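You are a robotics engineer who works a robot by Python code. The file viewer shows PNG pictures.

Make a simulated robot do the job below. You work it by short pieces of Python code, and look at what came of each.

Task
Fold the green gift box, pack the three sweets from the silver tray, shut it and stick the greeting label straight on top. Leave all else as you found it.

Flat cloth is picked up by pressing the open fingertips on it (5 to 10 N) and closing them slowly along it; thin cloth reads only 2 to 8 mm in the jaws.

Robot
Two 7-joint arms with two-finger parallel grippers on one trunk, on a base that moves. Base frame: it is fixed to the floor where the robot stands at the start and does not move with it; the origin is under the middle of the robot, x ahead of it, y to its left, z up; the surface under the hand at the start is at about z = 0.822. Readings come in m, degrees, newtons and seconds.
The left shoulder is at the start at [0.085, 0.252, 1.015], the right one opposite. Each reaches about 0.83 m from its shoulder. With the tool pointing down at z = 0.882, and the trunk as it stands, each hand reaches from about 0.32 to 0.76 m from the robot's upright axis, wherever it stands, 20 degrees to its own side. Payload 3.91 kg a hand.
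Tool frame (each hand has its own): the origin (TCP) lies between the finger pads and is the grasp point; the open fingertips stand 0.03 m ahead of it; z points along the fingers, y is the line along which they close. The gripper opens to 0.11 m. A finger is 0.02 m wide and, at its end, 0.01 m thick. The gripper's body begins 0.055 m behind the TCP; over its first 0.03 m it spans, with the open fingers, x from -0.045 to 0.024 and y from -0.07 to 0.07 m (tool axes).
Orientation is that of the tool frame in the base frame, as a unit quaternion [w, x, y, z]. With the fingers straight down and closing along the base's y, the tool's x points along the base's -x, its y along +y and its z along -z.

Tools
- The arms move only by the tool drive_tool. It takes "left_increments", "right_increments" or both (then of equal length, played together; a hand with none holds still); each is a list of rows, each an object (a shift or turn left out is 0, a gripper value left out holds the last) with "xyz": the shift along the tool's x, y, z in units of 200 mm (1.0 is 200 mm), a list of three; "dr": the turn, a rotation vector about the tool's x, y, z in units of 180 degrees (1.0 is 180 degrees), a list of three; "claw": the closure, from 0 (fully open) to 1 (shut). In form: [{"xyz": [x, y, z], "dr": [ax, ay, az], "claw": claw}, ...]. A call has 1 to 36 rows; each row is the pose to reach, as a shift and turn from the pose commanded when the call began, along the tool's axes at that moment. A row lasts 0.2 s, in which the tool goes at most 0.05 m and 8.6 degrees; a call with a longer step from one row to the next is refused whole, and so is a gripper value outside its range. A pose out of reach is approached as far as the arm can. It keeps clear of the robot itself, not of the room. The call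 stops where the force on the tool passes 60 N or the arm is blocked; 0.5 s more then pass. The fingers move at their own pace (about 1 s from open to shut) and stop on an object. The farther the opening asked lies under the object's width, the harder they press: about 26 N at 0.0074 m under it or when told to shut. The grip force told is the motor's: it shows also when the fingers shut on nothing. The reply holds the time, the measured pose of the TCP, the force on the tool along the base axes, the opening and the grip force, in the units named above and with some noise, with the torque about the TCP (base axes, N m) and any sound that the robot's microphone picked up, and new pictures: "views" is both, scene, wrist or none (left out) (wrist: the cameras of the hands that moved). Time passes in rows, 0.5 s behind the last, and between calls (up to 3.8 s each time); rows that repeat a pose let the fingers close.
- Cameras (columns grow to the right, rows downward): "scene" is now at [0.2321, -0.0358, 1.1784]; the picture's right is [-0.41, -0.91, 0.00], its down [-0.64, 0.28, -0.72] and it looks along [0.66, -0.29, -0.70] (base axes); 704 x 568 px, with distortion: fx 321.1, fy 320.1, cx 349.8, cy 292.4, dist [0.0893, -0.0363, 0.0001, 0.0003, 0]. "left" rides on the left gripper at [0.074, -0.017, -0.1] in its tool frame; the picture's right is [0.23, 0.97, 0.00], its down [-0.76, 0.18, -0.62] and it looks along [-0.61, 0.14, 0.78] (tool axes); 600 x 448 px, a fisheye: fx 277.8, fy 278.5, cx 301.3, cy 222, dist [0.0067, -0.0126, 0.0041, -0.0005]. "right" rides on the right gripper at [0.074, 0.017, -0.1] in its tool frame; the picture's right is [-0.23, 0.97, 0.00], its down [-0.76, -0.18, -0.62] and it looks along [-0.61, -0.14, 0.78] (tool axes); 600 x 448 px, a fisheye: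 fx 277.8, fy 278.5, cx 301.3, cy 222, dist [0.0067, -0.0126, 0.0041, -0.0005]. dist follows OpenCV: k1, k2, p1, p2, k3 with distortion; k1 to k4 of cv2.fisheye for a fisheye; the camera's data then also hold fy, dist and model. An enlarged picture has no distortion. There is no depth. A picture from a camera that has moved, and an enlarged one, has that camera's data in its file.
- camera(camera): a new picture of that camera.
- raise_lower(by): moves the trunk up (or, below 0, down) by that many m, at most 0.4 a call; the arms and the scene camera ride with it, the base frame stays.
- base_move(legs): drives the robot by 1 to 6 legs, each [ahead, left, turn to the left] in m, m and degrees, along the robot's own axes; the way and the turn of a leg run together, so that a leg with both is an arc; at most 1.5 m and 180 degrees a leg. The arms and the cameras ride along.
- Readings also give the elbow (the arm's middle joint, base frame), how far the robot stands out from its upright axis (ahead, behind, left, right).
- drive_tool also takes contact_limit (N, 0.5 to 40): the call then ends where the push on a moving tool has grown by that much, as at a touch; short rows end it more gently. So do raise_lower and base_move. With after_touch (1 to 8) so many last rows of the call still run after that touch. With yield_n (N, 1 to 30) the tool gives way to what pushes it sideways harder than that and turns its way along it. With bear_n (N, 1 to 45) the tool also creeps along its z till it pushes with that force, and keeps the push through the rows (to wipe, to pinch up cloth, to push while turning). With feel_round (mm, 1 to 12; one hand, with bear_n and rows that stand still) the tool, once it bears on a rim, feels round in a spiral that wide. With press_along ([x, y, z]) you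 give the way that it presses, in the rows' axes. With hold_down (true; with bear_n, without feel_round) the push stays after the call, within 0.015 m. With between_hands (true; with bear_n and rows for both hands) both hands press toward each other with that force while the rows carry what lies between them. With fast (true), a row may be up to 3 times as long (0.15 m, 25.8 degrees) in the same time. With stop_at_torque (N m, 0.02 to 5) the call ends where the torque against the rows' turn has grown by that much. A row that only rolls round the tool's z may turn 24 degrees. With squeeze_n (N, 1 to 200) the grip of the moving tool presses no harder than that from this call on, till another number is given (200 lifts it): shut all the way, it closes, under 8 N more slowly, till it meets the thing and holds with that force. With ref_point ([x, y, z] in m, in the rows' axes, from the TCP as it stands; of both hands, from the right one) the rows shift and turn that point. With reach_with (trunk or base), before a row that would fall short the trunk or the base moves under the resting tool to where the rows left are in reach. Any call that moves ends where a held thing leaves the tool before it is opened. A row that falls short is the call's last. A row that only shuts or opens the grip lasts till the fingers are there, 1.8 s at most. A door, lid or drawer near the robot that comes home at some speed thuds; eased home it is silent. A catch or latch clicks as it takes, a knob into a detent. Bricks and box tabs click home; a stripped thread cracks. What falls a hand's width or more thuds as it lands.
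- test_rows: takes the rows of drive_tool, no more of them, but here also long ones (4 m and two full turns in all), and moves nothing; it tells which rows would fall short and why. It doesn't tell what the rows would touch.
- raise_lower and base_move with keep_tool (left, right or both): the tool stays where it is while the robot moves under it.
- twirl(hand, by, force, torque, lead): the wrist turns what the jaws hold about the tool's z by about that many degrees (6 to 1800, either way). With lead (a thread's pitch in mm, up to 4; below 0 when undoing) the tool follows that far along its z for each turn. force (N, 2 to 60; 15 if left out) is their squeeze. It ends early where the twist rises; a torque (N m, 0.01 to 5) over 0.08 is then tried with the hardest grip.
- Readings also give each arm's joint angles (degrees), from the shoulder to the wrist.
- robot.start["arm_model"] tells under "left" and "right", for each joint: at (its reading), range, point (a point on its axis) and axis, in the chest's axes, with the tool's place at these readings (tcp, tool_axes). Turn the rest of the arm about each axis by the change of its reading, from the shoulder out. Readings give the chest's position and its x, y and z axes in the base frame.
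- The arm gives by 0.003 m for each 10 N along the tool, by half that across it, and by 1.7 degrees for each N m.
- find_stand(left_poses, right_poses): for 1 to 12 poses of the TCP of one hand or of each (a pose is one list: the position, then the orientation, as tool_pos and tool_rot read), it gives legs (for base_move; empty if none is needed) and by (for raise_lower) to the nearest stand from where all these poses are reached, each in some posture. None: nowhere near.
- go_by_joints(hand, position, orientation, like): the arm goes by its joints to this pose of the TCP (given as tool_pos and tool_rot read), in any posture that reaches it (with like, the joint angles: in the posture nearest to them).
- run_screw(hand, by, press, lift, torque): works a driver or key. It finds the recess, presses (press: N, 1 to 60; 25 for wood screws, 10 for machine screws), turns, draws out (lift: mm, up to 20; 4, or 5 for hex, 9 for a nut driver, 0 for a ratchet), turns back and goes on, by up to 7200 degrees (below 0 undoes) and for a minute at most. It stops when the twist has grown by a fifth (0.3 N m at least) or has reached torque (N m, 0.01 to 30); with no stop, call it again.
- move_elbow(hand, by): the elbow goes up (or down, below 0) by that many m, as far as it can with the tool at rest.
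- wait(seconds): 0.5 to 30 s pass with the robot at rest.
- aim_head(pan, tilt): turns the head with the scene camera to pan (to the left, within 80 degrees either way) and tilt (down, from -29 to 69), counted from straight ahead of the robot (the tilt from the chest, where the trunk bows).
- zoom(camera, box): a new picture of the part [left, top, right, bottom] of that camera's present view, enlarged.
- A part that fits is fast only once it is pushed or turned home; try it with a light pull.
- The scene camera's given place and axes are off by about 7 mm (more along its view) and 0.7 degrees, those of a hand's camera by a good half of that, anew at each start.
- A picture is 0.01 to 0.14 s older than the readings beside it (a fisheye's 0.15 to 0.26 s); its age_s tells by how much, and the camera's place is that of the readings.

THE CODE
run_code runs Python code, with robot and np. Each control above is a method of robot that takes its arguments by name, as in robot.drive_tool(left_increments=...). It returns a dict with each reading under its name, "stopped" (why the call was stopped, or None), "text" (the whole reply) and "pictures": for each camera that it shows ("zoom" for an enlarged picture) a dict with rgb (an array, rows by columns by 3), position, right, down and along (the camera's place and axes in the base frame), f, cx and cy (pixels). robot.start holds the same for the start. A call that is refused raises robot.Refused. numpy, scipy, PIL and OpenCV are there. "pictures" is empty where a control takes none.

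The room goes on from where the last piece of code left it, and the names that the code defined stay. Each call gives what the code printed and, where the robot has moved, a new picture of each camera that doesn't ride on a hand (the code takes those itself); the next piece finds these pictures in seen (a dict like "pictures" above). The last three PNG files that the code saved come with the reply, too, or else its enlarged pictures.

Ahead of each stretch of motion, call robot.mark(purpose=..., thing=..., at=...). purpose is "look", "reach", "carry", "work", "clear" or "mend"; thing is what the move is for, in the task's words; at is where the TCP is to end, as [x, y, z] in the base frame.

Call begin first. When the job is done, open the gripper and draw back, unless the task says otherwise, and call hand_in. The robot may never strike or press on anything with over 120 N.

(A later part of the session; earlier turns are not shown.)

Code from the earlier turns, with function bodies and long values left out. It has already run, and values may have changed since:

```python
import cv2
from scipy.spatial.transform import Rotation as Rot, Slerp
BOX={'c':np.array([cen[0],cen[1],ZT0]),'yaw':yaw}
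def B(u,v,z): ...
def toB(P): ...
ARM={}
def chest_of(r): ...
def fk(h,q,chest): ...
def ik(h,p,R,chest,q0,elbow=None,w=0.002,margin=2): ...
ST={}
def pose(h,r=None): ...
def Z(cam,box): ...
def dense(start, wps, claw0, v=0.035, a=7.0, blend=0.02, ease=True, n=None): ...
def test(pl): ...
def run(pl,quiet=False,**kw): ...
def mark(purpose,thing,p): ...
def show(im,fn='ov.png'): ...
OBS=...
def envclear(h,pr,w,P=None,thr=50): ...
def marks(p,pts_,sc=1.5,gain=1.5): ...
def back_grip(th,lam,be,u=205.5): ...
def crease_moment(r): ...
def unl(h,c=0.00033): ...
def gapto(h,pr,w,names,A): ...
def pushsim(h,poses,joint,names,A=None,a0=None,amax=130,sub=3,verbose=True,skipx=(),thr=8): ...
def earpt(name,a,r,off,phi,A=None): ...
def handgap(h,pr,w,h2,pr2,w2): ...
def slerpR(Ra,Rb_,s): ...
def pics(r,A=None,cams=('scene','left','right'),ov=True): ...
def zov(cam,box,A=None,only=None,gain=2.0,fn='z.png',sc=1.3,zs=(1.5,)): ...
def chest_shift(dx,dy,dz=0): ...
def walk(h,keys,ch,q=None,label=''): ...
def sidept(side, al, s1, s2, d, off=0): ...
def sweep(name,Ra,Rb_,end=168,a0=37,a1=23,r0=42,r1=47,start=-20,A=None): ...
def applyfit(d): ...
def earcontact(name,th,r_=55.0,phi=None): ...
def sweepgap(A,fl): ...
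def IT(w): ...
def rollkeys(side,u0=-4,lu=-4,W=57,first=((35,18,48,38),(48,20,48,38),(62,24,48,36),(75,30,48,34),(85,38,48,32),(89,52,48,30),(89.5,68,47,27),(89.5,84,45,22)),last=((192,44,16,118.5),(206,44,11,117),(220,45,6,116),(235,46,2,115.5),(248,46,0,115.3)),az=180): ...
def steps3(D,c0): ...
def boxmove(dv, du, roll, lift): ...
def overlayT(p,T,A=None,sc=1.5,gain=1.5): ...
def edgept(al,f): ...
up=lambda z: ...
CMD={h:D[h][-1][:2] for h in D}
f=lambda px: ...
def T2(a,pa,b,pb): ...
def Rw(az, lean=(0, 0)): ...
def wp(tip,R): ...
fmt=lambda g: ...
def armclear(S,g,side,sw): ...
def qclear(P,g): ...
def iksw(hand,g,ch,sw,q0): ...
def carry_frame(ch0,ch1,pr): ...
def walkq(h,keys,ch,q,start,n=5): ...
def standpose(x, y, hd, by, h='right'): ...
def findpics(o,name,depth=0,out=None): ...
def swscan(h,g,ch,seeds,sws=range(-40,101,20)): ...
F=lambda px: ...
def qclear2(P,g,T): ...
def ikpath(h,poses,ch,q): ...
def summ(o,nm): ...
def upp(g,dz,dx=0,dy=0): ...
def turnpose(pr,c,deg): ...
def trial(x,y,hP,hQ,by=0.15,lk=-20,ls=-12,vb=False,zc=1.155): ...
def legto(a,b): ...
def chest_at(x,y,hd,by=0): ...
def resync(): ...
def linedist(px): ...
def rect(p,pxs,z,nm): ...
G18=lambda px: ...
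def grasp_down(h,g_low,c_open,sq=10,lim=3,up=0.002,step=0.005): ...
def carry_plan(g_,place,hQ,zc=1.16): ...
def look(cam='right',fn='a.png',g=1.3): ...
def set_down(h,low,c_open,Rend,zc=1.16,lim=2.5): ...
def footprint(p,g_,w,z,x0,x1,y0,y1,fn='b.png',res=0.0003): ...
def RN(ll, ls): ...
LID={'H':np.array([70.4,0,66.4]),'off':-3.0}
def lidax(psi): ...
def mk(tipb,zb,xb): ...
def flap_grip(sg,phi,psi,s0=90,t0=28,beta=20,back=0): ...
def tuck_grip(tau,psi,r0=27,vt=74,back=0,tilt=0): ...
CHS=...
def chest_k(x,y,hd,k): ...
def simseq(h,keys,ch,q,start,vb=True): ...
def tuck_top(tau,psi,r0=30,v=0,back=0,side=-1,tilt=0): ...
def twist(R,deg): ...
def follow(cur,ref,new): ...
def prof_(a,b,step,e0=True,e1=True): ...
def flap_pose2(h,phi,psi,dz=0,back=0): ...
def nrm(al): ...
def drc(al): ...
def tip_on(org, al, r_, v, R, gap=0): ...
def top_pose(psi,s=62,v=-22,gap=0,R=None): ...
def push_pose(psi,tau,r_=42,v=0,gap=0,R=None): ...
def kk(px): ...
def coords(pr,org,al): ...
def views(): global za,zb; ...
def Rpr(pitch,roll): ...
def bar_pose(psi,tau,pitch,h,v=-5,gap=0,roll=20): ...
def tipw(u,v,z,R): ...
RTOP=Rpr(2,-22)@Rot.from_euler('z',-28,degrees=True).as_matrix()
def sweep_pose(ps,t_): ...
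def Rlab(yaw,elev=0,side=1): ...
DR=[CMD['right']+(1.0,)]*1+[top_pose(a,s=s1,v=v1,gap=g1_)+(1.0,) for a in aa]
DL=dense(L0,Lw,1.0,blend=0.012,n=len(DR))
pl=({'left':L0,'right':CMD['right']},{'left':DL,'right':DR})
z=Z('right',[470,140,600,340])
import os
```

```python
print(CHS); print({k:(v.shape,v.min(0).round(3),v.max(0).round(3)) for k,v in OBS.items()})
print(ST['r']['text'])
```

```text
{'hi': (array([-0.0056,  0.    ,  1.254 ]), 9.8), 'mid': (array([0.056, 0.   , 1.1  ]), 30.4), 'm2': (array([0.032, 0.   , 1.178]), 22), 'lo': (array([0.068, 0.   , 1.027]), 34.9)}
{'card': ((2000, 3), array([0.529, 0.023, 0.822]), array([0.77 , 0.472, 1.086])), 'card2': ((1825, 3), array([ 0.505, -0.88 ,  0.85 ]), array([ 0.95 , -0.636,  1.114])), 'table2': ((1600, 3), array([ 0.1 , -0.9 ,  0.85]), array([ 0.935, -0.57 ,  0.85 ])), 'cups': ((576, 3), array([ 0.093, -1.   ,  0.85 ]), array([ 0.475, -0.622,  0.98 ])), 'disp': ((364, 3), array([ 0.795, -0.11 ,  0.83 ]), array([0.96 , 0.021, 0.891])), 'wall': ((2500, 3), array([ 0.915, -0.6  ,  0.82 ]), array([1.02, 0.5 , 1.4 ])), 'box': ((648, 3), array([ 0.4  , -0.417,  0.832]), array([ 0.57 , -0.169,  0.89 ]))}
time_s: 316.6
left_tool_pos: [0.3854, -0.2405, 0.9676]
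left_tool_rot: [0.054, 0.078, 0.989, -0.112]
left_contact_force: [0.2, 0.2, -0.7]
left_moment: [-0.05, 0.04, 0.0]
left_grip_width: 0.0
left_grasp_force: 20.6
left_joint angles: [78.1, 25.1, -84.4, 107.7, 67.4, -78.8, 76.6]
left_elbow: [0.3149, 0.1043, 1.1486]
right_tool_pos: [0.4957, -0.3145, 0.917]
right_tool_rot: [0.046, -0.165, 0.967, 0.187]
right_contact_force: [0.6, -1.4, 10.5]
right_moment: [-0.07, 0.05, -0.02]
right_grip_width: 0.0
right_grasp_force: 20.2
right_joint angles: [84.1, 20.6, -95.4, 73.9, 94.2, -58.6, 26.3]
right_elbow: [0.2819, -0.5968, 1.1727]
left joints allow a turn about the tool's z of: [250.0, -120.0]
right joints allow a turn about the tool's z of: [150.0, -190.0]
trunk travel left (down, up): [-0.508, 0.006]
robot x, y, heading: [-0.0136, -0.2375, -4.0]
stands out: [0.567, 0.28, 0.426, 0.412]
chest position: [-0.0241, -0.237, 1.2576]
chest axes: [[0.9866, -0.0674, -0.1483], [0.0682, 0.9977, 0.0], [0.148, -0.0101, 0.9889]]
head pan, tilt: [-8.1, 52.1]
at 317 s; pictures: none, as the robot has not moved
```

```python
def jac(h,q,ch):
    p,R,P=fk(h,q,ch); J=np.zeros((6,7))
    for i in range(7):
        d=q.copy(); d[i]+=0.01; p2,R2,_=fk(h,d,ch); J[:3,i]=(p2-p)/0.01*100; J[3:,i]=Rot.from_matrix(R2@R.T).as_rotvec()/0.01*20
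    return J,p,R,P
def newton(h,pr,ch,q,it=25):
    q=q.copy()
    for k in range(it):
        J,p,R,P=jac(h,q,ch); e=np.r_[(pr[0]-p)*100,Rot.from_matrix(pr[1]@R.T).as_rotvec()*20]
        if np.abs(e).max()<0.02: return q,True,J,P
        dq=J.T@np.linalg.solve(J@J.T+1e-4*np.eye(6),e); m=np.abs(dq).max()
        q+=dq*min(1,25/m)
    return q,False,J,P
def jm(h,q): A=ARM[h]['rng']; return float(np.minimum(q-A[:,0],A[:,1]-q).min())
def manifold(h,pr,ch,q0,step=9,N=16):
    q,ok,J,P=newton(h,pr,ch,q0,40)
    if not ok: return []
    out=[(q,P)]; n0=np.linalg.svd(J)[2][-1]
    for sg in (1,-1):
        qq=q.copy(); n=n0*sg
        for k in range(N):
            qq,ok,J,P=newton(h,pr,ch,qq+n*step,6)
            if not ok: break
            n2=np.linalg.svd(J)[2][-1]; n=n2*np.sign(n2@n)
            out.append((qq,P)) if sg>0 else out.insert(0,(qq,P))
    return out
gx,gy=np.meshgrid(np.arange(0,0.55,0.02),np.arange(-0.52,0.7,0.02)); 
OBS['counter']=np.stack([0.385+gx.ravel()+0.09*(gy.ravel()+0.29),gy.ravel(),np.full(gx.size,0.822)],1)
LY=-5.5; LF=np.array([0.7995,-0.0355,0.891])
def gpose(org,yaw,dl,o=0.0,d=0.018,el=0,side=1,tilt=0):
    # hand pinching the label whose front-edge middle is org
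    Rl=Rot.from_euler('z',yaw,degrees=True).as_matrix()@Rot.from_euler('y',tilt,degrees=True).as_matrix()
    R=Rl@Rlab(dl,el,side); return wp(org+Rl@np.array([d,o,0]),R)
qs={'left':np.array([30,20,-30,90,0,0,0.]),'right':np.array([30,20,-30,90,0,0,0.])}
for h in ('left','right'):
  for side in (1,-1):
    pr=gpose(LF,LY,10,side=side); ch=chest_k(0.0 if h=='left' else 0.1,-0.237 if h=='left' else 0.05,-4,'mid')
    print(h,side)
    for q7 in (-90,90):
        q0=qs[h].copy(); q0[6]=q7; M=manifold(h,pr,ch,q0)
        for q,P in M[::4]:
            if jm(h,q)>0: print('  ',q.round(0),P[3].round(2),int(jm(h,q)),envclear(h,pr,20,P,40))
```

```text
left 1
   [  67.  -18.   22.   74.   -1.  -14. -116.] [ 0.3  -0.1   0.85] 4 {'card:cam': 26, 'disp:f+': 10, 'box:fore': 29, 'counter:fore': -18}
   [ 65. -12.  12.  74. -19. -16. -88.] [ 0.29 -0.07  0.84] 11 {'card:cam': 26, 'disp:f+': 10, 'counter:fore': -26}
   [ 64.  -3.  -1.  74. -34. -20. -59.] [ 0.3  -0.02  0.83] 20 {'card:cam': 26, 'disp:f+': 10, 'counter:fore': -29}
   [ 66.   9. -19.  74. -41. -28. -33.] [0.31 0.04 0.84] 32 {'card:fore': 21, 'disp:f+': 10, 'counter:fore': -24}
   [ 74.  22. -42.  74. -39. -38. -12.] [0.33 0.1  0.87] 44 {'card:fore': 6, 'disp:f+': 10, 'counter:fore': -1}
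   [ 86.  30. -67.  74. -33. -47.   6.] [0.36 0.13 0.93] 52 {'card:fore': -1, 'disp:f+': 10, 'counter:wjoint': 14}
   [ 65. -11.  10.  74. -21. -16. -84.] [ 0.29 -0.06  0.83] 12 {'card:cam': 26, 'disp:f+': 10, 'counter:fore': -27}
   [ 64.  -1.  -3.  74. -35. -21. -56.] [ 0.3  -0.01  0.83] 21 {'card:cam': 26, 'disp:f+': 10, 'counter:fore': -29}
   [ 67.  11. -22.  74. -41. -30. -30.] [0.31 0.05 0.84] 34 {'card:fore': 18, 'disp:f+': 10, 'counter:fore': -22}
   [ 75.  23. -45.  74. -39. -40.  -9.] [0.33 0.1  0.88] 46 {'card:fore': 4, 'disp:f+': 10, 'counter:fore': 2}
   [ 88.  31. -71.  74. -32. -48.   8.] [0.36 0.14 0.94] 53 {'card:fore': -1, 'disp:f+': 10, 'counter:wjoint': 14}
   [103.  32. -97.  74. -24. -55.  24.] [0.38 0.14 1.  ] 49 {'card:fore': -1, 'disp:f+': 10, 'counter:wjoint': 14}
   [ 118.   27. -123.   74.  -15.  -60.   40.] [0.4  0.12 1.06] 23 {'card:fore': 4, 'disp:f+': 10, 'counter:wjoint': 14}
left -1
   [  88.   31.  -71.   74.  -32.  -48. -172.] [0.36 0.14 0.94] 0 {'card:fore': -1, 'disp:f+': 10, 'counter:wjoint': 14}
   [ 103.   32.  -97.   74.  -24.  -55. -156.] [0.38 0.14 1.  ] 15 {'card:fore': -1, 'disp:f+': 10, 'counter:wjoint': 14}
   [ 118.   27. -123.   74.  -15.  -60. -140.] [0.4  0.12 1.06] 23 {'card:fore': 4, 'disp:f+': 10, 'counter:wjoint': 14}
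   [ 67. -18.  22.  74.  -1. -14.  64.] [ 0.3  -0.1   0.85] 4 {'disp:f+': 10, 'box:fore': 29, 'counter:fore': -18}
   [ 65. -12.  12.  74. -19. -16.  92.] [ 0.29 -0.07  0.84] 11 {'disp:f+': 10, 'counter:fore': -26}
   [ 64.  -3.  -1.  74. -34. -20. 121.] [ 0.3  -0.02  0.83] 20 {'card:fore': 37, 'disp:f+': 10, 'counter:fore': -29}
   [ 66.   9. -19.  74. -41. -28. 147.] [0.31 0.04 0.84] 25 {'card:fore': 21, 'disp:f+': 10, 'counter:fore': -24}
   [ 74.  22. -42.  74. -39. -38. 168.] [0.33 0.1  0.87] 3 {'card:fore': 6, 'disp:f+': 10, 'counter:fore': -1}
right 1
   [  95.   20.  -89.   86.  -29.  -60. -169.] [ 0.44 -0.31  0.95] 2 {'disp:f+': 10, 'box:fore': -29, 'counter:wjoint': 14}
   [ 112.   17. -113.   86.  -19.  -67. -152.] [ 0.47 -0.3   1.03] 20 {'disp:f+': 10, 'box:fore': 4, 'counter:wjoint': 14}
   [ 126.    8. -135.   86.   -8.  -71. -133.] [ 0.49 -0.25  1.1 ] 11 {'disp:f+': 10, 'box:fore': 37, 'counter:wjoint': 14}
   [ 51. -22.  -7.  86. -19. -20.  90.] [ 0.3  -0.09  0.81] 0 {'disp:f+': 10, 'box:fore': 36, 'counter:fore': -41}
   [ 54. -11. -19.  86. -33. -25. 118.] [ 0.32 -0.14  0.8 ] 11 {'disp:f+': 10, 'box:fore': 0, 'counter:fore': -51}
   [ 61.   2. -36.  86. -40. -35. 144.] [ 0.34 -0.21  0.81] 24 {'disp:f+': 10, 'box:fore': -47, 'counter:fore': -52}
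   [ 73.  13. -56.  86. -38. -46. 165.] [ 0.38 -0.27  0.86] 6 {'disp:f+': 10, 'box:fore': -58, 'counter:elbow': -40}
right -1
   [ 51. -22.  -7.  86. -19. -20. -90.] [ 0.3  -0.09  0.81] 0 {'disp:f+': 10, 'box:fore': 36, 'counter:fore': -41}
   [ 54. -11. -19.  86. -33. -25. -62.] [ 0.32 -0.14  0.8 ] 11 {'disp:f+': 10, 'box:fore': 0, 'counter:fore': -51}
   [ 61.   2. -36.  86. -40. -35. -36.] [ 0.34 -0.21  0.81] 24 {'disp:f+': 10, 'box:fore': -47, 'counter:fore': -52}
   [ 73.  13. -56.  86. -38. -46. -15.] [ 0.38 -0.27  0.86] 36 {'disp:f+': 10, 'box:fore': -58, 'counter:elbow': -40}
   [ 88.  19. -79.  86. -32. -56.   4.] [ 0.43 -0.31  0.92] 42 {'disp:f+': 10, 'box:fore': -43, 'counter:wjoint': 14}
   [ 52. -18. -12.  86. -26. -22. -78.] [ 0.31 -0.11  0.81] 5 {'disp:f+': 10, 'box:fore': 23, 'counter:fore': -44}
   [ 56.  -6. -25.  86. -37. -29. -50.] [ 0.33 -0.17  0.8 ] 17 {'disp:f+': 10, 'box:fore': -19, 'counter:fore': -54}
   [ 65.   7. -44.  86. -40. -40. -27.] [ 0.36 -0.24  0.83] 30 {'disp:f+': 10, 'box:fore': -49, 'counter:fore': -45}
   [ 79.  17. -66.  86. -36. -51.  -7.] [ 0.4  -0.29  0.88] 39 {'disp:f+': 10, 'box:elbow': -58, 'counter:elbow': -14}
   [ 95.  20. -89.  86. -29. -60.  11.] [ 0.44 -0.31  0.95] 43 {'disp:f+': 10, 'box:fore': -29, 'counter:wjoint': 14}
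   [ 112.   17. -113.   86.  -19.  -67.   28.] [ 0.47 -0.3   1.03] 33 {'disp:f+': 10, 'box:fore': 5, 'counter:wjoint': 14}
   [ 126.    8. -135.   86.   -8.  -71.   47.] [ 0.49 -0.25  1.1 ] 11 {'disp:f+': 10, 'box:fore': 37, 'counter:wjoint': 14}
at 317 s; pictures: none, as the robot has not moved
```

```python
p_,R_,P_=fk('left',np.array(ST['r']['left_joint angles']),chest_of(ST['r'])); print(P_.round(3),np.linalg.norm(P_[3]-P_[1]),np.linalg.norm(P_[5]-P_[3]),np.linalg.norm(p_-P_[5]))
BY=np.degrees(BOX['yaw'])
def placepose(dl,o=0,tilt=8,side=1,d=0.018):
    far=B(59,-20,68.3); Rl=Rot.from_euler('z',BY,degrees=True).as_matrix()@Rot.from_euler('y',tilt,degrees=True).as_matrix()
    return gpose(far-Rl@np.array([0.118,0,0]),BY,dl,o,d,0,side,tilt)
def show_m(h,pr,ch,q0,every=2,thr=45):
    M=manifold(h,pr,ch,q0)
    if not M: print('   unreachable')
    for q,P in M[::every]:
        if jm(h,q)>8:
            ec={k:v for k,v in envclear(h,pr,20,P,thr).items() if not k.startswith(('disp:f','box:f+','box:f-','counter:wj','box:F'))}
            if min(list(ec.values())+[99])>5: print('    ',q.round(0),P[3].round(2),'jm',int(jm(h,q)),ec)
q0=np.array([88,31,-71,74,-32,-48,8.])
for st in [(-0.0135,-0.237,-4,'hi'),(-0.0135,-0.237,-4,'m2'),(0.03,-0.32,-4,'hi'),(0.0,-0.32,-4,'m2'),(0.0,-0.32,-4,'mid')]:
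  for dl in (12,20):
    print('pick',st,dl); show_m('left',gpose(LF,LY,dl,o=-0.005),chest_k(*st),q0)
```

```text
[[ 0.008 -0.057  1.255]
 [ 0.013  0.013  1.255]
 [ 0.1    0.05   1.223]
 [ 0.315  0.107  1.148]
 [ 0.352  0.011  1.142]
 [ 0.369 -0.197  1.151]
 [ 0.374 -0.21   1.098]] 0.3341173040112137 0.308724231172149 0.18996405637576236
pick (-0.0135, -0.237, -4, 'hi') 12
   unreachable
pick (-0.0135, -0.237, -4, 'hi') 20
   unreachable
pick (-0.0135, -0.237, -4, 'm2') 12
     [  98.   13. -129.   44.  -15.  -52.   52.] [0.37 0.04 1.07] jm 18 {'card:cam': 26}
     [  94.   15. -115.   44.  -24.  -50.   46.] [0.37 0.05 1.06] jm 31 {'card:cam': 26}
     [  89.   17. -102.   44.  -32.  -48.   40.] [0.36 0.06 1.04] jm 39 {'card:cam': 26}
     [ 84.  17. -88.  44. -40. -45.  34.] [0.35 0.06 1.02] jm 40 {'card:cam': 26}
     [ 79.  17. -74.  44. -48. -41.  29.] [0.34 0.06 1.  ] jm 39 {'card:cam': 26}
     [ 75.  15. -60.  44. -57. -37.  24.] [0.33 0.05 0.98] jm 37 {'card:cam': 26}
     [ 71.  12. -47.  44. -66. -33.  19.] [0.32 0.04 0.97] jm 34 {'card:cam': 26}
     [ 68.   8. -34.  44. -75. -28.  16.] [0.31 0.02 0.96] jm 31 {'card:cam': 26}
     [ 65.   4. -21.  44. -86. -23.  14.] [0.3  0.01 0.95] jm 26 {'card:cam': 26}
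     [ 64.  -0.  -9.  44. -98. -18.  14.] [ 0.3  -0.01  0.94] jm 22 {'card:cam': 26}
     [  64.   -4.    1.   44. -111.  -14.   18.] [ 0.3  -0.03  0.94] jm 18 {'card:cam': 26}
     [  64.   -7.    8.   44. -125.  -11.   25.] [ 0.3  -0.04  0.95] jm 15 {'card:cam': 26}
     [  65.   -9.   14.   44. -139.   -9.   34.] [ 0.3  -0.05  0.95] jm 13 {'card:cam': 26}
pick (-0.0135, -0.237, -4, 'm2') 20
     [  96.    8. -128.   37.   -6.  -55.   46.] [0.37 0.01 1.06] jm 19 {'card:cam': 26, 'box:wjoint': 42}
     [  93.   10. -114.   37.  -16.  -55.   40.] [0.37 0.02 1.05] jm 32 {'card:cam': 26, 'box:wjoint': 42}
     [  89.   11. -101.   37.  -26.  -53.   35.] [0.36 0.03 1.03] jm 34 {'card:cam': 26, 'box:wjoint': 42}
     [ 84.  11. -87.  37. -35. -51.  30.] [0.35 0.03 1.02] jm 34 {'card:cam': 26, 'box:wjoint': 42}
     [ 80.  11. -73.  37. -45. -48.  26.] [0.34 0.02 1.  ] jm 33 {'card:cam': 26, 'box:wjoint': 42}
     [ 76.   9. -60.  37. -55. -44.  22.] [0.34 0.02 0.99] jm 32 {'card:cam': 26, 'box:wjoint': 42}
     [ 73.   7. -47.  37. -65. -41.  19.] [0.33 0.01 0.98] jm 29 {'card:cam': 26, 'box:wjoint': 42}
     [ 70.   4. -34.  37. -76. -36.  16.] [ 0.32 -0.    0.97] jm 26 {'card:cam': 26, 'box:wjoint': 42}
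     [ 69.  -0. -21.  37. -87. -32.  15.] [ 0.31 -0.02  0.96] jm 22 {'card:cam': 26, 'box:wjoint': 42}
     [  68.   -4.   -9.   37. -100.  -28.   16.] [ 0.31 -0.03  0.96] jm 19 {'card:cam': 26, 'box:wjoint': 42}
     [  67.   -7.    2.   37. -113.  -24.   18.] [ 0.31 -0.05  0.96] jm 15 {'card:cam': 26, 'box:fore': 39}
     [  68.  -10.   11.   37. -126.  -21.   22.] [ 0.31 -0.06  0.96] jm 12 {'card:cam': 26, 'box:fore': 36}
     [  69.  -13.   20.   37. -140.  -19.   28.] [ 0.31 -0.07  0.97] jm 9 {'card:cam': 26, 'box:fore': 33}
pick (0.03, -0.32, -4, 'hi') 12
   unreachable
pick (0.03, -0.32, -4, 'hi') 20
   unreachable
pick (0.0, -0.32, -4, 'm2') 12
     [  59.   -2.   13.   53. -120.   -1.   21.] [ 0.29 -0.09  0.92] jm 21 {'card:cam': 26, 'box:fore': 30}
     [  59.   -1.   11.   53. -107.   -2.   10.] [ 0.29 -0.09  0.92] jm 22 {'card:cam': 26, 'box:fore': 32}
     [ 59.   2.   6.  53. -94.  -5.   1.] [ 0.29 -0.08  0.92] jm 24 {'card:cam': 26, 'box:fore': 38}
     [ 59.   7.  -6.  53. -84. -11.   3.] [ 0.29 -0.05  0.92] jm 30 {'card:cam': 26}
     [ 60.  13. -18.  53. -76. -17.   7.] [ 0.3  -0.02  0.93] jm 35 {'card:cam': 26}
     [ 63.  18. -31.  53. -69. -23.  13.] [0.3  0.   0.94] jm 41 {'card:cam': 26}
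     [ 66.  23. -45.  53. -62. -29.  19.] [0.31 0.02 0.96] jm 45 {'card:cam': 26}
     [ 71.  26. -59.  53. -56. -34.  25.] [0.32 0.03 0.98] jm 49 {'card:cam': 26}
     [ 77.  28. -72.  53. -50. -39.  31.] [0.33 0.04 1.  ] jm 51 {'card:cam': 26}
     [ 83.  29. -86.  53. -43. -43.  37.] [0.34 0.05 1.02] jm 51 {'card:cam': 26}
     [  89.   29. -100.   53.  -37.  -46.   43.] [0.35 0.04 1.04] jm 46 {'card:cam': 26}
     [  94.   28. -114.   53.  -30.  -49.   49.] [0.37 0.04 1.07] jm 32 {'card:cam': 26}
     [  99.   25. -128.   53.  -23.  -52.   56.] [0.38 0.02 1.08] jm 19 {'card:cam': 26}
pick (0.0, -0.32, -4, 'm2') 20
     [  61.   -5.   14.   50. -112.  -11.   10.] [ 0.3  -0.11  0.93] jm 18 {'card:cam': 26, 'box:fore': 9}
     [ 60.  -1.   5.  50. -99. -15.   5.] [ 0.3  -0.09  0.93] jm 22 {'card:cam': 26, 'box:fore': 18}
     [ 61.   4.  -6.  50. -87. -21.   4.] [ 0.3  -0.07  0.93] jm 27 {'card:cam': 26, 'box:fore': 30}
     [ 62.   9. -19.  50. -77. -27.   6.] [ 0.3  -0.04  0.93] jm 32 {'card:cam': 26, 'box:fore': 39}
     [ 64.  14. -32.  50. -68. -32.  10.] [ 0.31 -0.02  0.95] jm 37 {'card:cam': 26, 'box:wjoint': 42}
     [ 68.  19. -45.  50. -60. -38.  15.] [ 0.32 -0.    0.96] jm 41 {'card:cam': 26, 'box:wjoint': 42}
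     [ 72.  22. -58.  50. -52. -42.  20.] [0.33 0.01 0.98] jm 45 {'card:cam': 26, 'box:wjoint': 42}
     [ 77.  24. -72.  50. -44. -47.  25.] [0.34 0.02 1.  ] jm 47 {'card:cam': 26, 'box:wjoint': 42}
     [ 83.  25. -86.  50. -36. -50.  31.] [0.35 0.02 1.02] jm 48 {'card:cam': 26, 'box:wjoint': 42}
     [  88.   25. -100.   50.  -29.  -53.   37.] [0.36 0.02 1.04] jm 47 {'card:cam': 26, 'box:wjoint': 42}
     [  94.   24. -113.   50.  -21.  -56.   43.] [0.37 0.01 1.06] jm 33 {'card:cam': 26, 'box:wjoint': 42}
     [  99.   21. -127.   50.  -13.  -57.   49.] [0.38 0.   1.08] jm 19 {'card:cam': 26, 'box:wjoint': 42}
pick (0.0, -0.32, -4, 'mid') 12
     [ 74.  31. -44.  75. -36. -36.  -6.] [0.32 0.07 0.89] jm 54 {'card:fore': 24, 'counter:fore': 8}
     [ 80.  36. -56.  75. -35. -41.   3.] [0.33 0.08 0.92] jm 58 {'card:fore': 20}
     [ 87.  38. -69.  75. -33. -44.  11.] [0.34 0.09 0.95] jm 61 {'card:fore': 18}
     [ 95.  40. -83.  75. -30. -48.  19.] [0.35 0.1  0.97] jm 62 {'card:fore': 17}
     [103.  40. -96.  75. -27. -51.  27.] [0.36 0.1  1.  ] jm 50 {'card:fore': 17}
     [ 110.   39. -110.   75.  -23.  -54.   34.] [0.37 0.09 1.03] jm 37 {'card:fore': 19}
     [ 118.   36. -123.   75.  -19.  -56.   42.] [0.39 0.08 1.06] jm 23 {'card:fore': 22}
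     [ 124.   31. -136.   75.  -15.  -58.   51.] [0.4  0.06 1.09] jm 10 {'card:cam': 26}
pick (0.0, -0.32, -4, 'mid') 20
     [ 80.  31. -56.  73. -35. -50.   1.] [0.34 0.06 0.91] jm 54 {'card:cam': 26, 'box:wjoint': 42}
     [ 87.  34. -69.  73. -31. -54.   8.] [0.35 0.07 0.94] jm 57 {'card:cam': 26, 'box:wjoint': 42}
     [ 95.  36. -82.  73. -26. -57.  16.] [0.36 0.08 0.97] jm 57 {'card:cam': 26, 'box:wjoint': 42}
     [102.  36. -96.  73. -22. -60.  23.] [0.37 0.08 1.  ] jm 51 {'card:cam': 26, 'box:wjoint': 42}
     [ 110.   35. -109.   73.  -16.  -62.   30.] [0.38 0.07 1.03] jm 37 {'card:cam': 26, 'box:wjoint': 42}
     [ 117.   32. -122.   73.  -11.  -64.   38.] [0.4  0.06 1.06] jm 24 {'card:cam': 26, 'box:wjoint': 42}
     [ 123.   28. -135.   73.   -5.  -65.   46.] [0.4  0.04 1.08] jm 11 {'card:cam': 26, 'box:wjoint': 42}
at 317 s; pictures: none, as the robot has not moved
```

```python
q0=np.array([60,20,-71,110,-32,-88,8.])
for st in [(-0.0135,-0.237,-4,'hi'),(-0.14,-0.32,-4,'hi'),(-0.14,-0.32,-4,'m2'),(-0.2,-0.36,-4,'m2'),(-0.2,-0.36,-4,'mid'),(-0.17,-0.38,8,'m2')]:
  for dl in (12,):
    print('place',st,dl); show_m('left',placepose(dl,o=-0.005),chest_k(*st),q0)
    print(' pin'); show_m('right',tipw(48,-20,69,Rpr(-25,-15)),chest_k(*st),np.array(ST['r']['right_joint angles']),every=4,thr=70)
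print(Rpr(-25,-15)[:,2],RTOP[:,2])
```

```text
place (-0.0135, -0.237, -4, 'hi') 12
     [  8. -14. -45.  86. -87. -54. -15.] [ 0.02 -0.09  0.93] jm 8 {}
     [ 15.  -9. -54.  86. -78. -63. -13.] [ 0.06 -0.06  0.93] jm 14 {}
     [ 23.  -4. -63.  86. -70. -72. -10.] [ 0.1  -0.04  0.93] jm 18 {}
     [ 31.  -1. -72.  86. -62. -81.  -7.] [ 0.14 -0.03  0.94] jm 22 {}
     [ 39.   1. -82.  86. -53. -88.  -2.] [ 0.18 -0.02  0.96] jm 24 {}
     [ 47.   2. -92.  86. -44. -95.   4.] [ 0.22 -0.02  0.99] jm 19 {}
     [  55.    1. -101.   86.  -34. -101.   11.] [ 0.25 -0.03  1.01] jm 14 {}
     [  63.   -1. -110.   86.  -24. -105.   19.] [ 0.27 -0.04  1.04] jm 10 {}
 pin
     [ 36.  -9. -18.  90.   4. -89.  22.] [ 0.16 -0.44  0.97] jm 14 {'counter:f-': 60}
     [ 44.   7. -37.  90.  21. -85.  40.] [ 0.19 -0.52  0.99] jm 29 {'cups:elbow': 29, 'counter:f-': 60}
     [ 57.  18. -58.  90.  35. -76.  56.] [ 0.22 -0.59  1.04] jm 38 {'cups:elbow': 22, 'counter:f-': 60}
     [ 73.  24. -81.  90.  47. -65.  70.] [ 0.26 -0.62  1.11] jm 46 {'counter:f-': 60}
     [  90.   23. -105.   90.   56.  -51.   83.] [ 0.29 -0.61  1.19] jm 41 {'counter:f-': 60}
     [ 105.   16. -128.   90.   63.  -36.   96.] [ 0.3  -0.58  1.26] jm 18 {'counter:f-': 60}
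place (-0.14, -0.32, -4, 'hi') 12
     [ 21.  -9. -31.  81. -74. -41. -19.] [-0.03 -0.14  0.94] jm 13 {}
     [ 26.  -2. -41.  81. -67. -50. -15.] [ 0.   -0.11  0.94] jm 20 {}
     [ 32.   3. -52.  81. -60. -58. -10.] [ 0.03 -0.08  0.95] jm 26 {}
     [ 39.   8. -63.  81. -53. -66.  -4.] [ 0.07 -0.06  0.97] jm 30 {}
     [ 46.  11. -74.  81. -45. -72.   2.] [ 0.1  -0.05  0.99] jm 33 {}
     [ 54.  12. -85.  81. -38. -78.   8.] [ 0.13 -0.04  1.02] jm 35 {}
     [ 62.  12. -96.  81. -30. -82.  15.] [ 0.15 -0.05  1.05] jm 32 {}
     [  70.   11. -108.   81.  -22.  -86.   23.] [ 0.18 -0.06  1.08] jm 29 {}
     [  77.    8. -118.   81.  -13.  -88.   31.] [ 0.19 -0.07  1.11] jm 26 {}
     [  84.    3. -129.   81.   -4.  -90.   39.] [ 0.21 -0.1   1.14] jm 18 {}
     [  89.   -2. -139.   81.    6.  -89.   48.] [ 0.21 -0.12  1.17] jm 8 {}
 pin
     [  91.  -12. -122.   28.  106.  -40.   43.] [ 0.18 -0.5   1.19] jm 11 {'counter:f-': 60}
     [ 85. -10. -98.  28.  80. -47.  44.] [ 0.17 -0.51  1.16] jm 13 {'counter:f-': 60}
     [ 79. -10. -73.  28.  56. -53.  41.] [ 0.17 -0.51  1.14] jm 12 {'counter:f-': 60}
     [ 73. -13. -47.  28.  33. -58.  35.] [ 0.16 -0.49  1.13] jm 9 {'counter:f-': 60}
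place (-0.14, -0.32, -4, 'm2') 12
     [ 28. -10. -32. 100. -63. -48. -40.] [-0.02 -0.15  0.85] jm 12 {}
     [ 34.  -2. -41. 100. -58. -57. -33.] [ 0.02 -0.11  0.85] jm 20 {}
     [ 41.   5. -50. 100. -54. -66. -26.] [ 0.06 -0.08  0.86] jm 27 {}
     [ 49.  10. -59. 100. -48. -74. -20.] [ 0.09 -0.05  0.88] jm 33 {}
     [ 57.  14. -69. 100. -42. -81. -12.] [ 0.13 -0.03  0.91] jm 34 {}
     [ 66.  16. -80. 100. -36. -87.  -5.] [ 0.16 -0.02  0.94] jm 28 {}
     [ 75.  17. -90. 100. -29. -92.   3.] [ 0.19 -0.02  0.97] jm 23 {}
     [  84.   16. -100.  100.  -21.  -96.   11.] [ 0.22 -0.03  1.01] jm 19 {}
     [  92.   14. -110.  100.  -13.  -98.   20.] [ 0.24 -0.04  1.05] jm 16 {}
     [ 100.   10. -120.  100.   -5. -100.   29.] [ 0.25 -0.06  1.09] jm 15 {}
     [ 108.    6. -129.  100.    4. -100.   38.] [ 0.26 -0.09  1.13] jm 15 {}
     [ 114.   -1. -137.  100.   13.  -98.   48.] [ 0.26 -0.12  1.16] jm 9 {}
 pin
     [ 118.   -1. -120.   59.   93.  -43.   66.] [ 0.23 -0.57  1.19] jm 22 {'counter:f-': 60}
     [106.   3. -97.  59.  72. -56.  64.] [ 0.22 -0.59  1.13] jm 25 {'counter:f-': 60}
     [ 94.   2. -73.  59.  53. -68.  57.] [ 0.21 -0.58  1.07] jm 24 {'cups:elbow': 54, 'counter:f-': 60}
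     [ 83.  -4. -49.  59.  33. -77.  46.] [ 0.19 -0.55  1.03] jm 18 {'cups:elbow': 28, 'counter:f-': 60}
     [ 75. -14. -27.  59.  12. -83.  34.] [ 0.17 -0.5   1.  ] jm 8 {'cups:elbow': 55, 'counter:f-': 60}
place (-0.2, -0.36, -4, 'm2') 12
     [ 35.  -8. -25.  95. -54. -43. -42.] [-0.03 -0.18  0.86] jm 15 {}
     [ 40.   0. -34.  95. -51. -51. -34.] [-0.01 -0.14  0.86] jm 23 {}
     [ 46.   8. -44.  95. -47. -59. -26.] [ 0.02 -0.1   0.88] jm 30 {}
     [ 53.  14. -54.  95. -43. -66. -18.] [ 0.06 -0.07  0.9 ] jm 36 {}
     [ 61.  18. -65.  95. -37. -72. -11.] [ 0.09 -0.05  0.92] jm 41 {}
     [ 69.  21. -77.  95. -32. -77.  -3.] [ 0.11 -0.04  0.96] jm 37 {}
     [ 78.  22. -88.  95. -26. -81.   5.] [ 0.14 -0.03  0.99] jm 33 {}
     [ 87.  21. -99.  95. -19. -85.  13.] [ 0.16 -0.04  1.03] jm 30 {}
     [  95.   19. -110.   95.  -12.  -87.   22.] [ 0.18 -0.05  1.07] jm 27 {}
     [ 103.   16. -121.   95.   -5.  -88.   31.] [ 0.19 -0.07  1.1 ] jm 25 {}
     [ 110.   11. -131.   95.    2.  -89.   40.] [ 0.2  -0.1   1.14] jm 15 {}
 pin
   unreachable
place (-0.2, -0.36, -4, 'mid') 12
     [ 44. -12. -25. 108. -46. -52. -59.] [-0.01 -0.2   0.78] jm 11 {}
     [ 49.  -2. -32. 108. -44. -60. -50.] [ 0.02 -0.15  0.78] jm 20 {}
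     [ 55.   6. -41. 108. -41. -67. -41.] [ 0.05 -0.11  0.8 ] jm 28 {}
     [ 62.  13. -50. 108. -37. -74. -32.] [ 0.08 -0.08  0.82] jm 35 {}
     [ 70.  18. -60. 108. -32. -80. -23.] [ 0.12 -0.05  0.85] jm 35 {}
     [ 79.  22. -70. 108. -27. -85. -15.] [ 0.14 -0.03  0.89] jm 30 {}
     [ 88.  24. -81. 108. -21. -88.  -6.] [ 0.17 -0.02  0.93] jm 26 {}
     [ 98.  25. -91. 108. -15. -91.   2.] [ 0.19 -0.02  0.97] jm 23 {}
     [ 107.   24. -102.  108.   -9.  -93.   11.] [ 0.2  -0.03  1.01] jm 21 {}
     [ 116.   21. -112.  108.   -2.  -94.   21.] [ 0.21 -0.04  1.05] jm 20 {}
     [ 124.   17. -122.  108.    5.  -94.   30.] [ 0.22 -0.06  1.09] jm 21 {}
     [ 132.   12. -132.  108.   12.  -93.   40.] [ 0.22 -0.09  1.13] jm 15 {}
 pin
     [ 126.  -13. -112.   33.  104.  -55.   48.] [ 0.18 -0.54  1.11] jm 9 {'counter:f-': 60}
     [119. -12. -89.  33.  79. -62.  48.] [ 0.18 -0.54  1.08] jm 11 {'counter:f-': 60}
     [112. -13. -65.  33.  55. -70.  45.] [ 0.18 -0.53  1.06] jm 9 {'cups:elbow': 59, 'counter:f-': 60}
place (-0.17, -0.38, 8, 'm2') 12
     [ 34. -13. -31.  91. -53. -38. -46.] [-0.05 -0.2   0.86] jm 9 {}
     [ 40.  -6. -40.  91. -51. -46. -37.] [-0.03 -0.16  0.86] jm 17 {}
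     [ 47.   1. -50.  91. -47. -54. -29.] [ 0.   -0.12  0.88] jm 23 {}
     [ 54.   6. -60.  91. -43. -61. -20.] [ 0.03 -0.09  0.9 ] jm 29 {}
     [ 62.  10. -70.  91. -38. -67. -12.] [ 0.06 -0.06  0.92] jm 32 {}
     [ 71.  12. -81.  91. -32. -72.  -4.] [ 0.09 -0.05  0.96] jm 34 {}
     [ 80.  12. -92.  91. -26. -77.   5.] [ 0.12 -0.04  0.99] jm 35 {}
     [  88.   11. -103.   91.  -19.  -80.   13.] [ 0.14 -0.05  1.03] jm 34 {}
     [  96.    9. -113.   91.  -12.  -83.   22.] [ 0.16 -0.06  1.07] jm 31 {}
     [ 104.    4. -124.   91.   -5.  -84.   31.] [ 0.17 -0.08  1.11] jm 23 {}
     [ 111.   -1. -133.   91.    3.  -84.   41.] [ 0.18 -0.11  1.15] jm 13 {}
 pin
     [ 76.  -7. -26.  59.  12. -83.  40.] [ 0.19 -0.53  1.  ] jm 15 {'cups:elbow': 29, 'counter:f-': 60}
     [ 84.   3. -49.  59.  33. -78.  53.] [ 0.21 -0.57  1.03] jm 25 {'cups:elbow': 18, 'counter:f-': 60}
     [ 94.   9. -73.  59.  52. -69.  63.] [ 0.24 -0.6   1.08] jm 31 {'cups:elbow': 55, 'counter:f-': 60}
     [107.  10. -97.  60.  71. -57.  70.] [ 0.25 -0.6   1.14] jm 32 {'counter:f-': 60}
     [ 118.    6. -121.   59.   91.  -44.   73.] [ 0.25 -0.58  1.19] jm 25 {'counter:f-': 60}
[ 0.4417  0.1962 -0.8754] [ 0.0223  0.3753 -0.9266]
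at 317 s; pictures: none, as the robot has not moved
```

```python
DLT=14
RG=Rlab(LY+DLT)
LH=(np.array([0.70,-0.080,1.005]),RG)
L0=CMD['left']; R0_=CMD['right']
RPIN=Rpr(-22,-15)
RW=(np.array([0.545,-0.365,1.03]),RPIN)
Lw=[(np.array([0.50,-0.165,1.005]),slerpR(L0[1],RG,0.5),0.85),LH+(0.68,)]
Rb0=toB(R0_[0])
Rw_=[(B(Rb0[0],Rb0[1]-4,Rb0[2]+25),R0_[1],1.0,0.012),RW+(1.0,0.015)]
DL=dense(L0,Lw,1.0,v=0.035,a=7.5,blend=0.06); n=len(DL)
DR=dense(R0_,Rw_,1.0,n=max(12,n-4)); DR+=[DR[-1]]*(n-len(DR)); print(n)
chh=chest_of(ST['r'])
oL=ikpath('left',DL,chh,np.array(ST['r']['left_joint angles'])); oR=ikpath('right',DR,chh,np.array(ST['r']['right_joint angles']))
for (q,e,P,pr),(q2,e2,P2,pr2) in list(zip(oL,oR))[::2]+[(oL[-1],oR[-1])]:
    print(pr[0].round(3),q.round(0),P[3].round(2),'%.3f'%e,envclear('left',pr,35,P,50),handgap('left',pr,35,'right',pr2,0),q2.round(0),P2[3].round(2))
pl=({'left':L0,'right':R0_},{'left':DL,'right':DR}); test(pl)
# rest of the job
ch2=chest_k(-0.0135,-0.237,-4,'m2'); q=oL[-1][0]; qr=oR[-1][0]
LP=(LH[0]-[0,0,0.075],RG)
for k_ in (0.33,0.66,1):
    c_=(chh[0]*(1-k_)+ch2[0]*k_,slerpR(chh[1],ch2[1],k_)); q,e,er,P=ik('left',LH[0]-[0,0,0.075*k_],RG,c_,q); qr,e2,_,P2=ik('right',RW[0],RW[1],c_,qr)
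print('low',q.round(0),P[3].round(2),envclear('left',LP,35,P,50),qr.round(0),P2[3].round(2),envclear('right',RW,0,P2,80))
G=gpose(LF,LY,DLT,o=0,d=0.014)
OUT=(np.array([0.69,-0.10,0.975]),Rlab(LY+DLT,6))
q,cur=simseq('left',[('in',[G]),('out',[(G[0]+[-0.01,-0.005,0.03],Rlab(LY+DLT,8)),OUT])],ch2,q,LP)
for st in [(-0.14,-0.32,-4),(-0.15,-0.35,0),(-0.16,-0.36,3)]:
    ch3=chest_k(*st,'m2'); T=lambda pr:follow(pr,ch2,ch3)
    print(st,T(OUT)[0].round(3),T(RW)[0].round(3))
    simseq('left',[('place',[placepose(DLT,d=0.014)]),('back',[(placepose(DLT,d=0.014)[0]-placepose(DLT)[1][:,2]*0.04,placepose(DLT)[1])])],ch3,q,T(OUT))
    simseq('right',[('pin',[tipw(48,-20,69,RPIN)]),('near',[tipw(-48,-20,69,RPIN)])],ch3,qr,T(RW))
```

```text
17
[ 0.392 -0.235  0.97 ] [ 80.  25. -86. 108.  66. -81.  75.] [0.32 0.1  1.15] 0.000 {} ('body', 65, 120) [ 84.  21. -95.  74.  94. -59.  27.] [ 0.28 -0.6   1.17]
[ 0.421 -0.216  0.98 ] [ 85.  23. -90. 106.  61. -86.  70.] [0.33 0.1  1.18] 0.000 {} ('body', 58, 112) [ 86.  22. -95.  76.  95. -61.  27.] [ 0.28 -0.61  1.18]
[ 0.451 -0.197  0.989] [ 89.  22. -95. 105.  54. -89.  64.] [0.33 0.09 1.2 ] 0.000 {} ('body', 59, 104) [ 89.  24. -96.  80.  91. -59.  36.] [ 0.28 -0.62  1.2 ]
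[ 0.482 -0.178  0.998] [  93.   21. -101.  104.   46.  -91.   58.] [0.34 0.08 1.22] 0.000 {} ('body', 72, 102) [ 91.  26. -96.  83.  86. -58.  45.] [ 0.28 -0.63  1.21]
[ 0.521 -0.157  1.003] [  96.   21. -108.  101.   37.  -90.   52.] [0.34 0.08 1.23] 0.000 {} ('wrist', 84, 109) [ 94.  27. -97.  86.  82. -58.  54.] [ 0.28 -0.63  1.22]
[ 0.568 -0.136  1.005] [  97.   20. -116.   96.   26.  -86.   47.] [0.34 0.08 1.23] 0.000 {} ('wrist', 104, 131) [ 96.  28. -97.  87.  77. -59.  62.] [ 0.28 -0.64  1.24]
[ 0.619 -0.114  1.005] [  97.   18. -123.   87.   14.  -79.   45.] [0.34 0.07 1.23] 0.000 {} ('wrist', 137, 168) [ 97.  28. -97.  88.  74. -60.  67.] [ 0.28 -0.64  1.24]
[ 0.671 -0.092  1.005] [  96.   16. -130.   75.    2.  -72.   45.] [0.34 0.06 1.22] 0.000 {} ('wrist', 172, 215) [ 97.  28. -97.  88.  74. -60.  67.] [ 0.28 -0.64  1.24]
[ 0.7   -0.08   1.005] [  94.   14. -134.   65.   -5.  -67.   47.] [0.34 0.05 1.21] 0.000 {'card:cam': 38} ('wrist', 195, 247) [ 97.  28. -97.  88.  74. -60.  67.] [ 0.28 -0.64  1.24]
[ 0.7   -0.08   1.005] [  94.   14. -134.   65.   -5.  -67.   47.] [0.34 0.05 1.21] 0.000 {'card:cam': 38} ('wrist', 195, 247) [ 97.  28. -97.  88.  74. -60.  67.] [ 0.28 -0.64  1.24]
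17 rows: every row is in reach
low [ 109.   20. -131.   80.   -7.  -76.   44.] [0.38 0.08 1.13] {'card:cam': 36, 'box:wjoint': 27} [115.  32. -89.  99.  77. -71.  71.] [ 0.31 -0.66  1.19] {}
    left in [  99.   12. -132.   45.  -11.  -54.   52.] el [0.37 0.04 1.08] err 0.000 q6 -69..-54 {'card:cam': 26, 'disp:f-': 36, 'counter:wjoint': 15, 'disp:f+': 10}
    left out [ 117.   21. -130.   88.    3.  -75.   38.] el [0.38 0.09 1.18] err 0.000 q6 -74..-56 {'card:cam': 22, 'disp:f-': 15}
(-0.14, -0.32, -4) [ 0.564 -0.183  0.975] [ 0.419 -0.448  1.03 ]
    left place [ 107.    5. -128.  101.    5. -102.   38.] el [ 0.26 -0.09  1.12] err 0.000 q6 -101..-80 {'counter:body': 52}
    left back [ 107.    4. -128.  107.    6. -109.   39.] el [ 0.26 -0.09  1.12] err 0.000 q6 -109..-109 {}
    right pin [104.   2. -92.  55.  74. -59.  59.] el [ 0.22 -0.58  1.13] err 0.000 q6 -68..-59 {}
    right near [105.  10. -95.  85.  64. -65.  82.] el [ 0.22 -0.63  1.13] err 0.000 q6 -64..-61 {}
(-0.15, -0.35, 0) [ 0.542 -0.164  0.975] [ 0.416 -0.439  1.03 ]
    left place [ 108.    6. -129.   99.    3.  -97.   38.] el [ 0.23 -0.09  1.13] err 0.000 q6 -96..-79 {'counter:body': 52}
    left back [ 108.    5. -129.  106.    3. -104.   38.] el [ 0.23 -0.09  1.13] err 0.000 q6 -104..-104 {}
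    right pin [105.   2. -93.  54.  73. -60.  61.] el [ 0.23 -0.59  1.13] err 0.000 q6 -68..-59 {}
    right near [105.  10. -95.  83.  64. -65.  84.] el [ 0.23 -0.63  1.13] err 0.000 q6 -65..-62 {}
(-0.16, -0.36, 3) [ 0.522 -0.138  0.975] [ 0.41  -0.419  1.03 ]
    left place [ 108.    4. -129.   96.    2.  -93.   37.] el [ 0.21 -0.09  1.13] err 0.000 q6 -92..-79 {'counter:body': 52}
    left back [ 108.    4. -129.  103.    2. -100.   38.] el [ 0.21 -0.09  1.13] err 0.000 q6 -100..-100 {}
    right pin [105.   5. -92.  54.  73. -60.  62.] el [ 0.23 -0.59  1.13] err 0.000 q6 -68..-59 {}
    right near [105.  12. -95.  83.  64. -65.  85.] el [ 0.23 -0.63  1.13] err 0.000 q6 -65..-62 {}
at 317 s; pictures: scene
```

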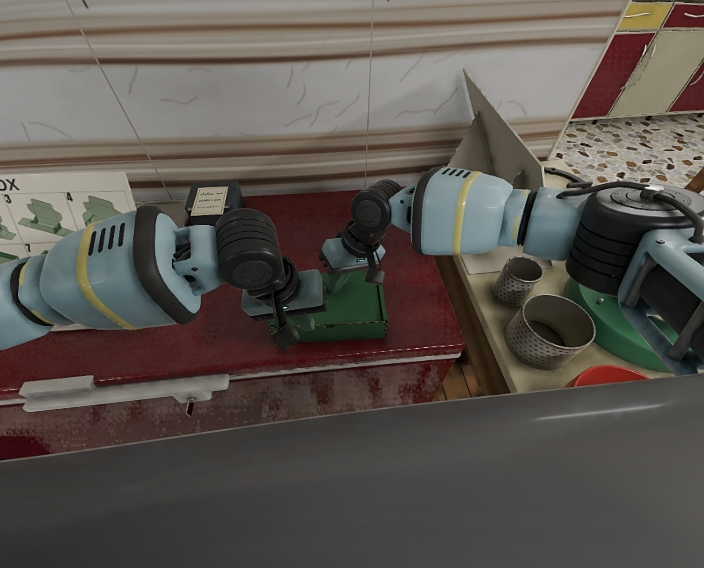

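```python
qL=np.array(ST['r']['left_joint angles'])
M=manifold('left',LH,chh,oL[-1][0],step=9,N=14)
qT=min(M,key=lambda m:abs(m[0][2]+82))[0]; print(qT.round(0))
for t in np.linspace(0,1,11):
    q=qL+(qT-qL)*t; p,R,P=fk('left',q,chh)
    print(round(t,1),p.round(3),P[3].round(2),envclear('left',(p,R),0,P,70),handgap('left',(p,R),0,'right',RW,0))
q=qT
for k_ in (0.33,0.66,1):
    c_=(chh[0]*(1-k_)+ch2[0]*k_,slerpR(chh[1],ch2[1],k_)); q,e,er,P=ik('left',LH[0]-[0,0,0.075*k_],RG,c_,q)
print('low',q.round(0),P[3].round(2),envclear('left',LP,35,P,60))
q,cur=simseq('left',[('in',[G]),('out',[(G[0]+[-0.01,-0.005,0.03],Rlab(LY+DLT,8)),OUT])],ch2,q,LP)
for st in [(-0.14,-0.32,-4),(-0.15,-0.35,0)]:
    ch3=chest_k(*st,'m2'); T=lambda pr:follow(pr,ch2,ch3)
    simseq('left',[('place',[placepose(DLT,d=0.014)]),('back',[(placepose(DLT,d=0.014)[0]-placepose(DLT)[1][:,2]*0.04,placepose(DLT)[1])])],ch3,q,T(OUT))
```

```text
[ 68.  22. -82.  65. -34. -58.  18.]
0.0 [ 0.386 -0.241  0.967] [0.32 0.11 1.15] {'box:f+': 53} ('body', 68, 125)
0.1 [ 0.436 -0.235  0.96 ] [0.31 0.11 1.14] {'box:f+': 37} ('body', 68, 123)
0.2 [ 0.484 -0.224  0.956] [0.31 0.1  1.14] {'box:f+': 34} ('body', 80, 125)
0.3 [ 0.528 -0.208  0.956] [0.31 0.1  1.13] {'box:f-': 35} ('body', 84, 131)
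0.4 [ 0.568 -0.189  0.959] [0.31 0.1  1.13] {'box:f-': 39} ('wrist', 94, 140)
0.5 [ 0.603 -0.169  0.964] [0.31 0.1  1.12] {'box:cam': 56} ('wrist', 104, 153)
0.6 [ 0.632 -0.148  0.972] [0.31 0.1  1.12] {'box:body': 65} ('wrist', 118, 168)
0.7 [ 0.656 -0.128  0.981] [0.3  0.1  1.11] {} ('wrist', 138, 185)
0.8 [ 0.675 -0.109  0.99 ] [0.3  0.1  1.11] {} ('wrist', 163, 205)
0.9 [ 0.69  -0.093  0.998] [0.3  0.09 1.1 ] {'card:cam': 63} ('wrist', 186, 225)
1.0 [ 0.7   -0.08   1.005] [0.3  0.09 1.1 ] {'card:cam': 38} ('wrist', 195, 247)
low [ 77.  28. -78.  80. -34. -64.  12.] [0.32 0.12 1.  ] {'card:cam': 36, 'box:wjoint': 27, 'counter:wjoint': 53}
    left in [ 81.  17. -80.  45. -43. -45.  29.] el [0.34 0.06 1.01] err 0.000 q6 -58..-45 {'card:cam': 26, 'disp:f-': 36, 'counter:wjoint': 15, 'disp:f+': 10}
    left out [ 84.  29. -79.  88. -20. -70.   2.] el [0.33 0.13 1.03] err 0.000 q6 -69..-51 {'card:cam': 22, 'disp:f-': 15}
    left place [ 73.  17. -88. 101. -30. -93.   1.] el [ 0.19 -0.02  0.97] err 0.000 q6 -93..-75 {'counter:body': 52}
    left back [  71.   17.  -90.  107.  -33. -100.   -1.] el [ 0.18 -0.02  0.96] err 0.000 q6 -99..-99 {}
    left place [ 74.  17. -88.  99. -30. -88.   1.] el [ 0.16 -0.03  0.97] err 0.000 q6 -87..-74 {'counter:body': 52}
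    left back [ 72.  18. -90. 106. -32. -94.  -1.] el [ 0.15 -0.03  0.96] err 0.000 q6 -94..-94 {}
at 317 s; pictures: none, as the robot has not moved
```

```python
DR=dense(R0_,[(B(Rb0[0],Rb0[1]-3,Rb0[2]+22),R0_[1],1.0,0.012),RW+(1.0,0.025)],1.0)
print(len(DR))
mark('clear','lid of the green gift box',RW[0])
r=run(({'right':R0_},{'right':DR})); CMD['right']=RW
p=look('left','b.png'); p=look('right','c.png')
```

```text
8
t 318.7 stopped: None
left box [-106.2   36.9  146. ] F [-0.3  0.3 -0.8] M [-0.01  0.01  0.02] w 0.0 20.2 q [ 78.  25. -84. 108.  67. -79.  77.] el [0.31 0.1  1.15]
right box [ 67.6 -62.1 206.6] F [-0.6 -0.1  0.5] M [-0.04 -0.03 -0.01] w 0.0 20.4 q [ 97.  28. -98.  88.  74. -59.  67.] el [ 0.28 -0.64  1.24]
["right joints allow a turn about the tool's z of: [110.0, -240.0]"]
at 319 s; pictures: scene, b.png, c.png
```

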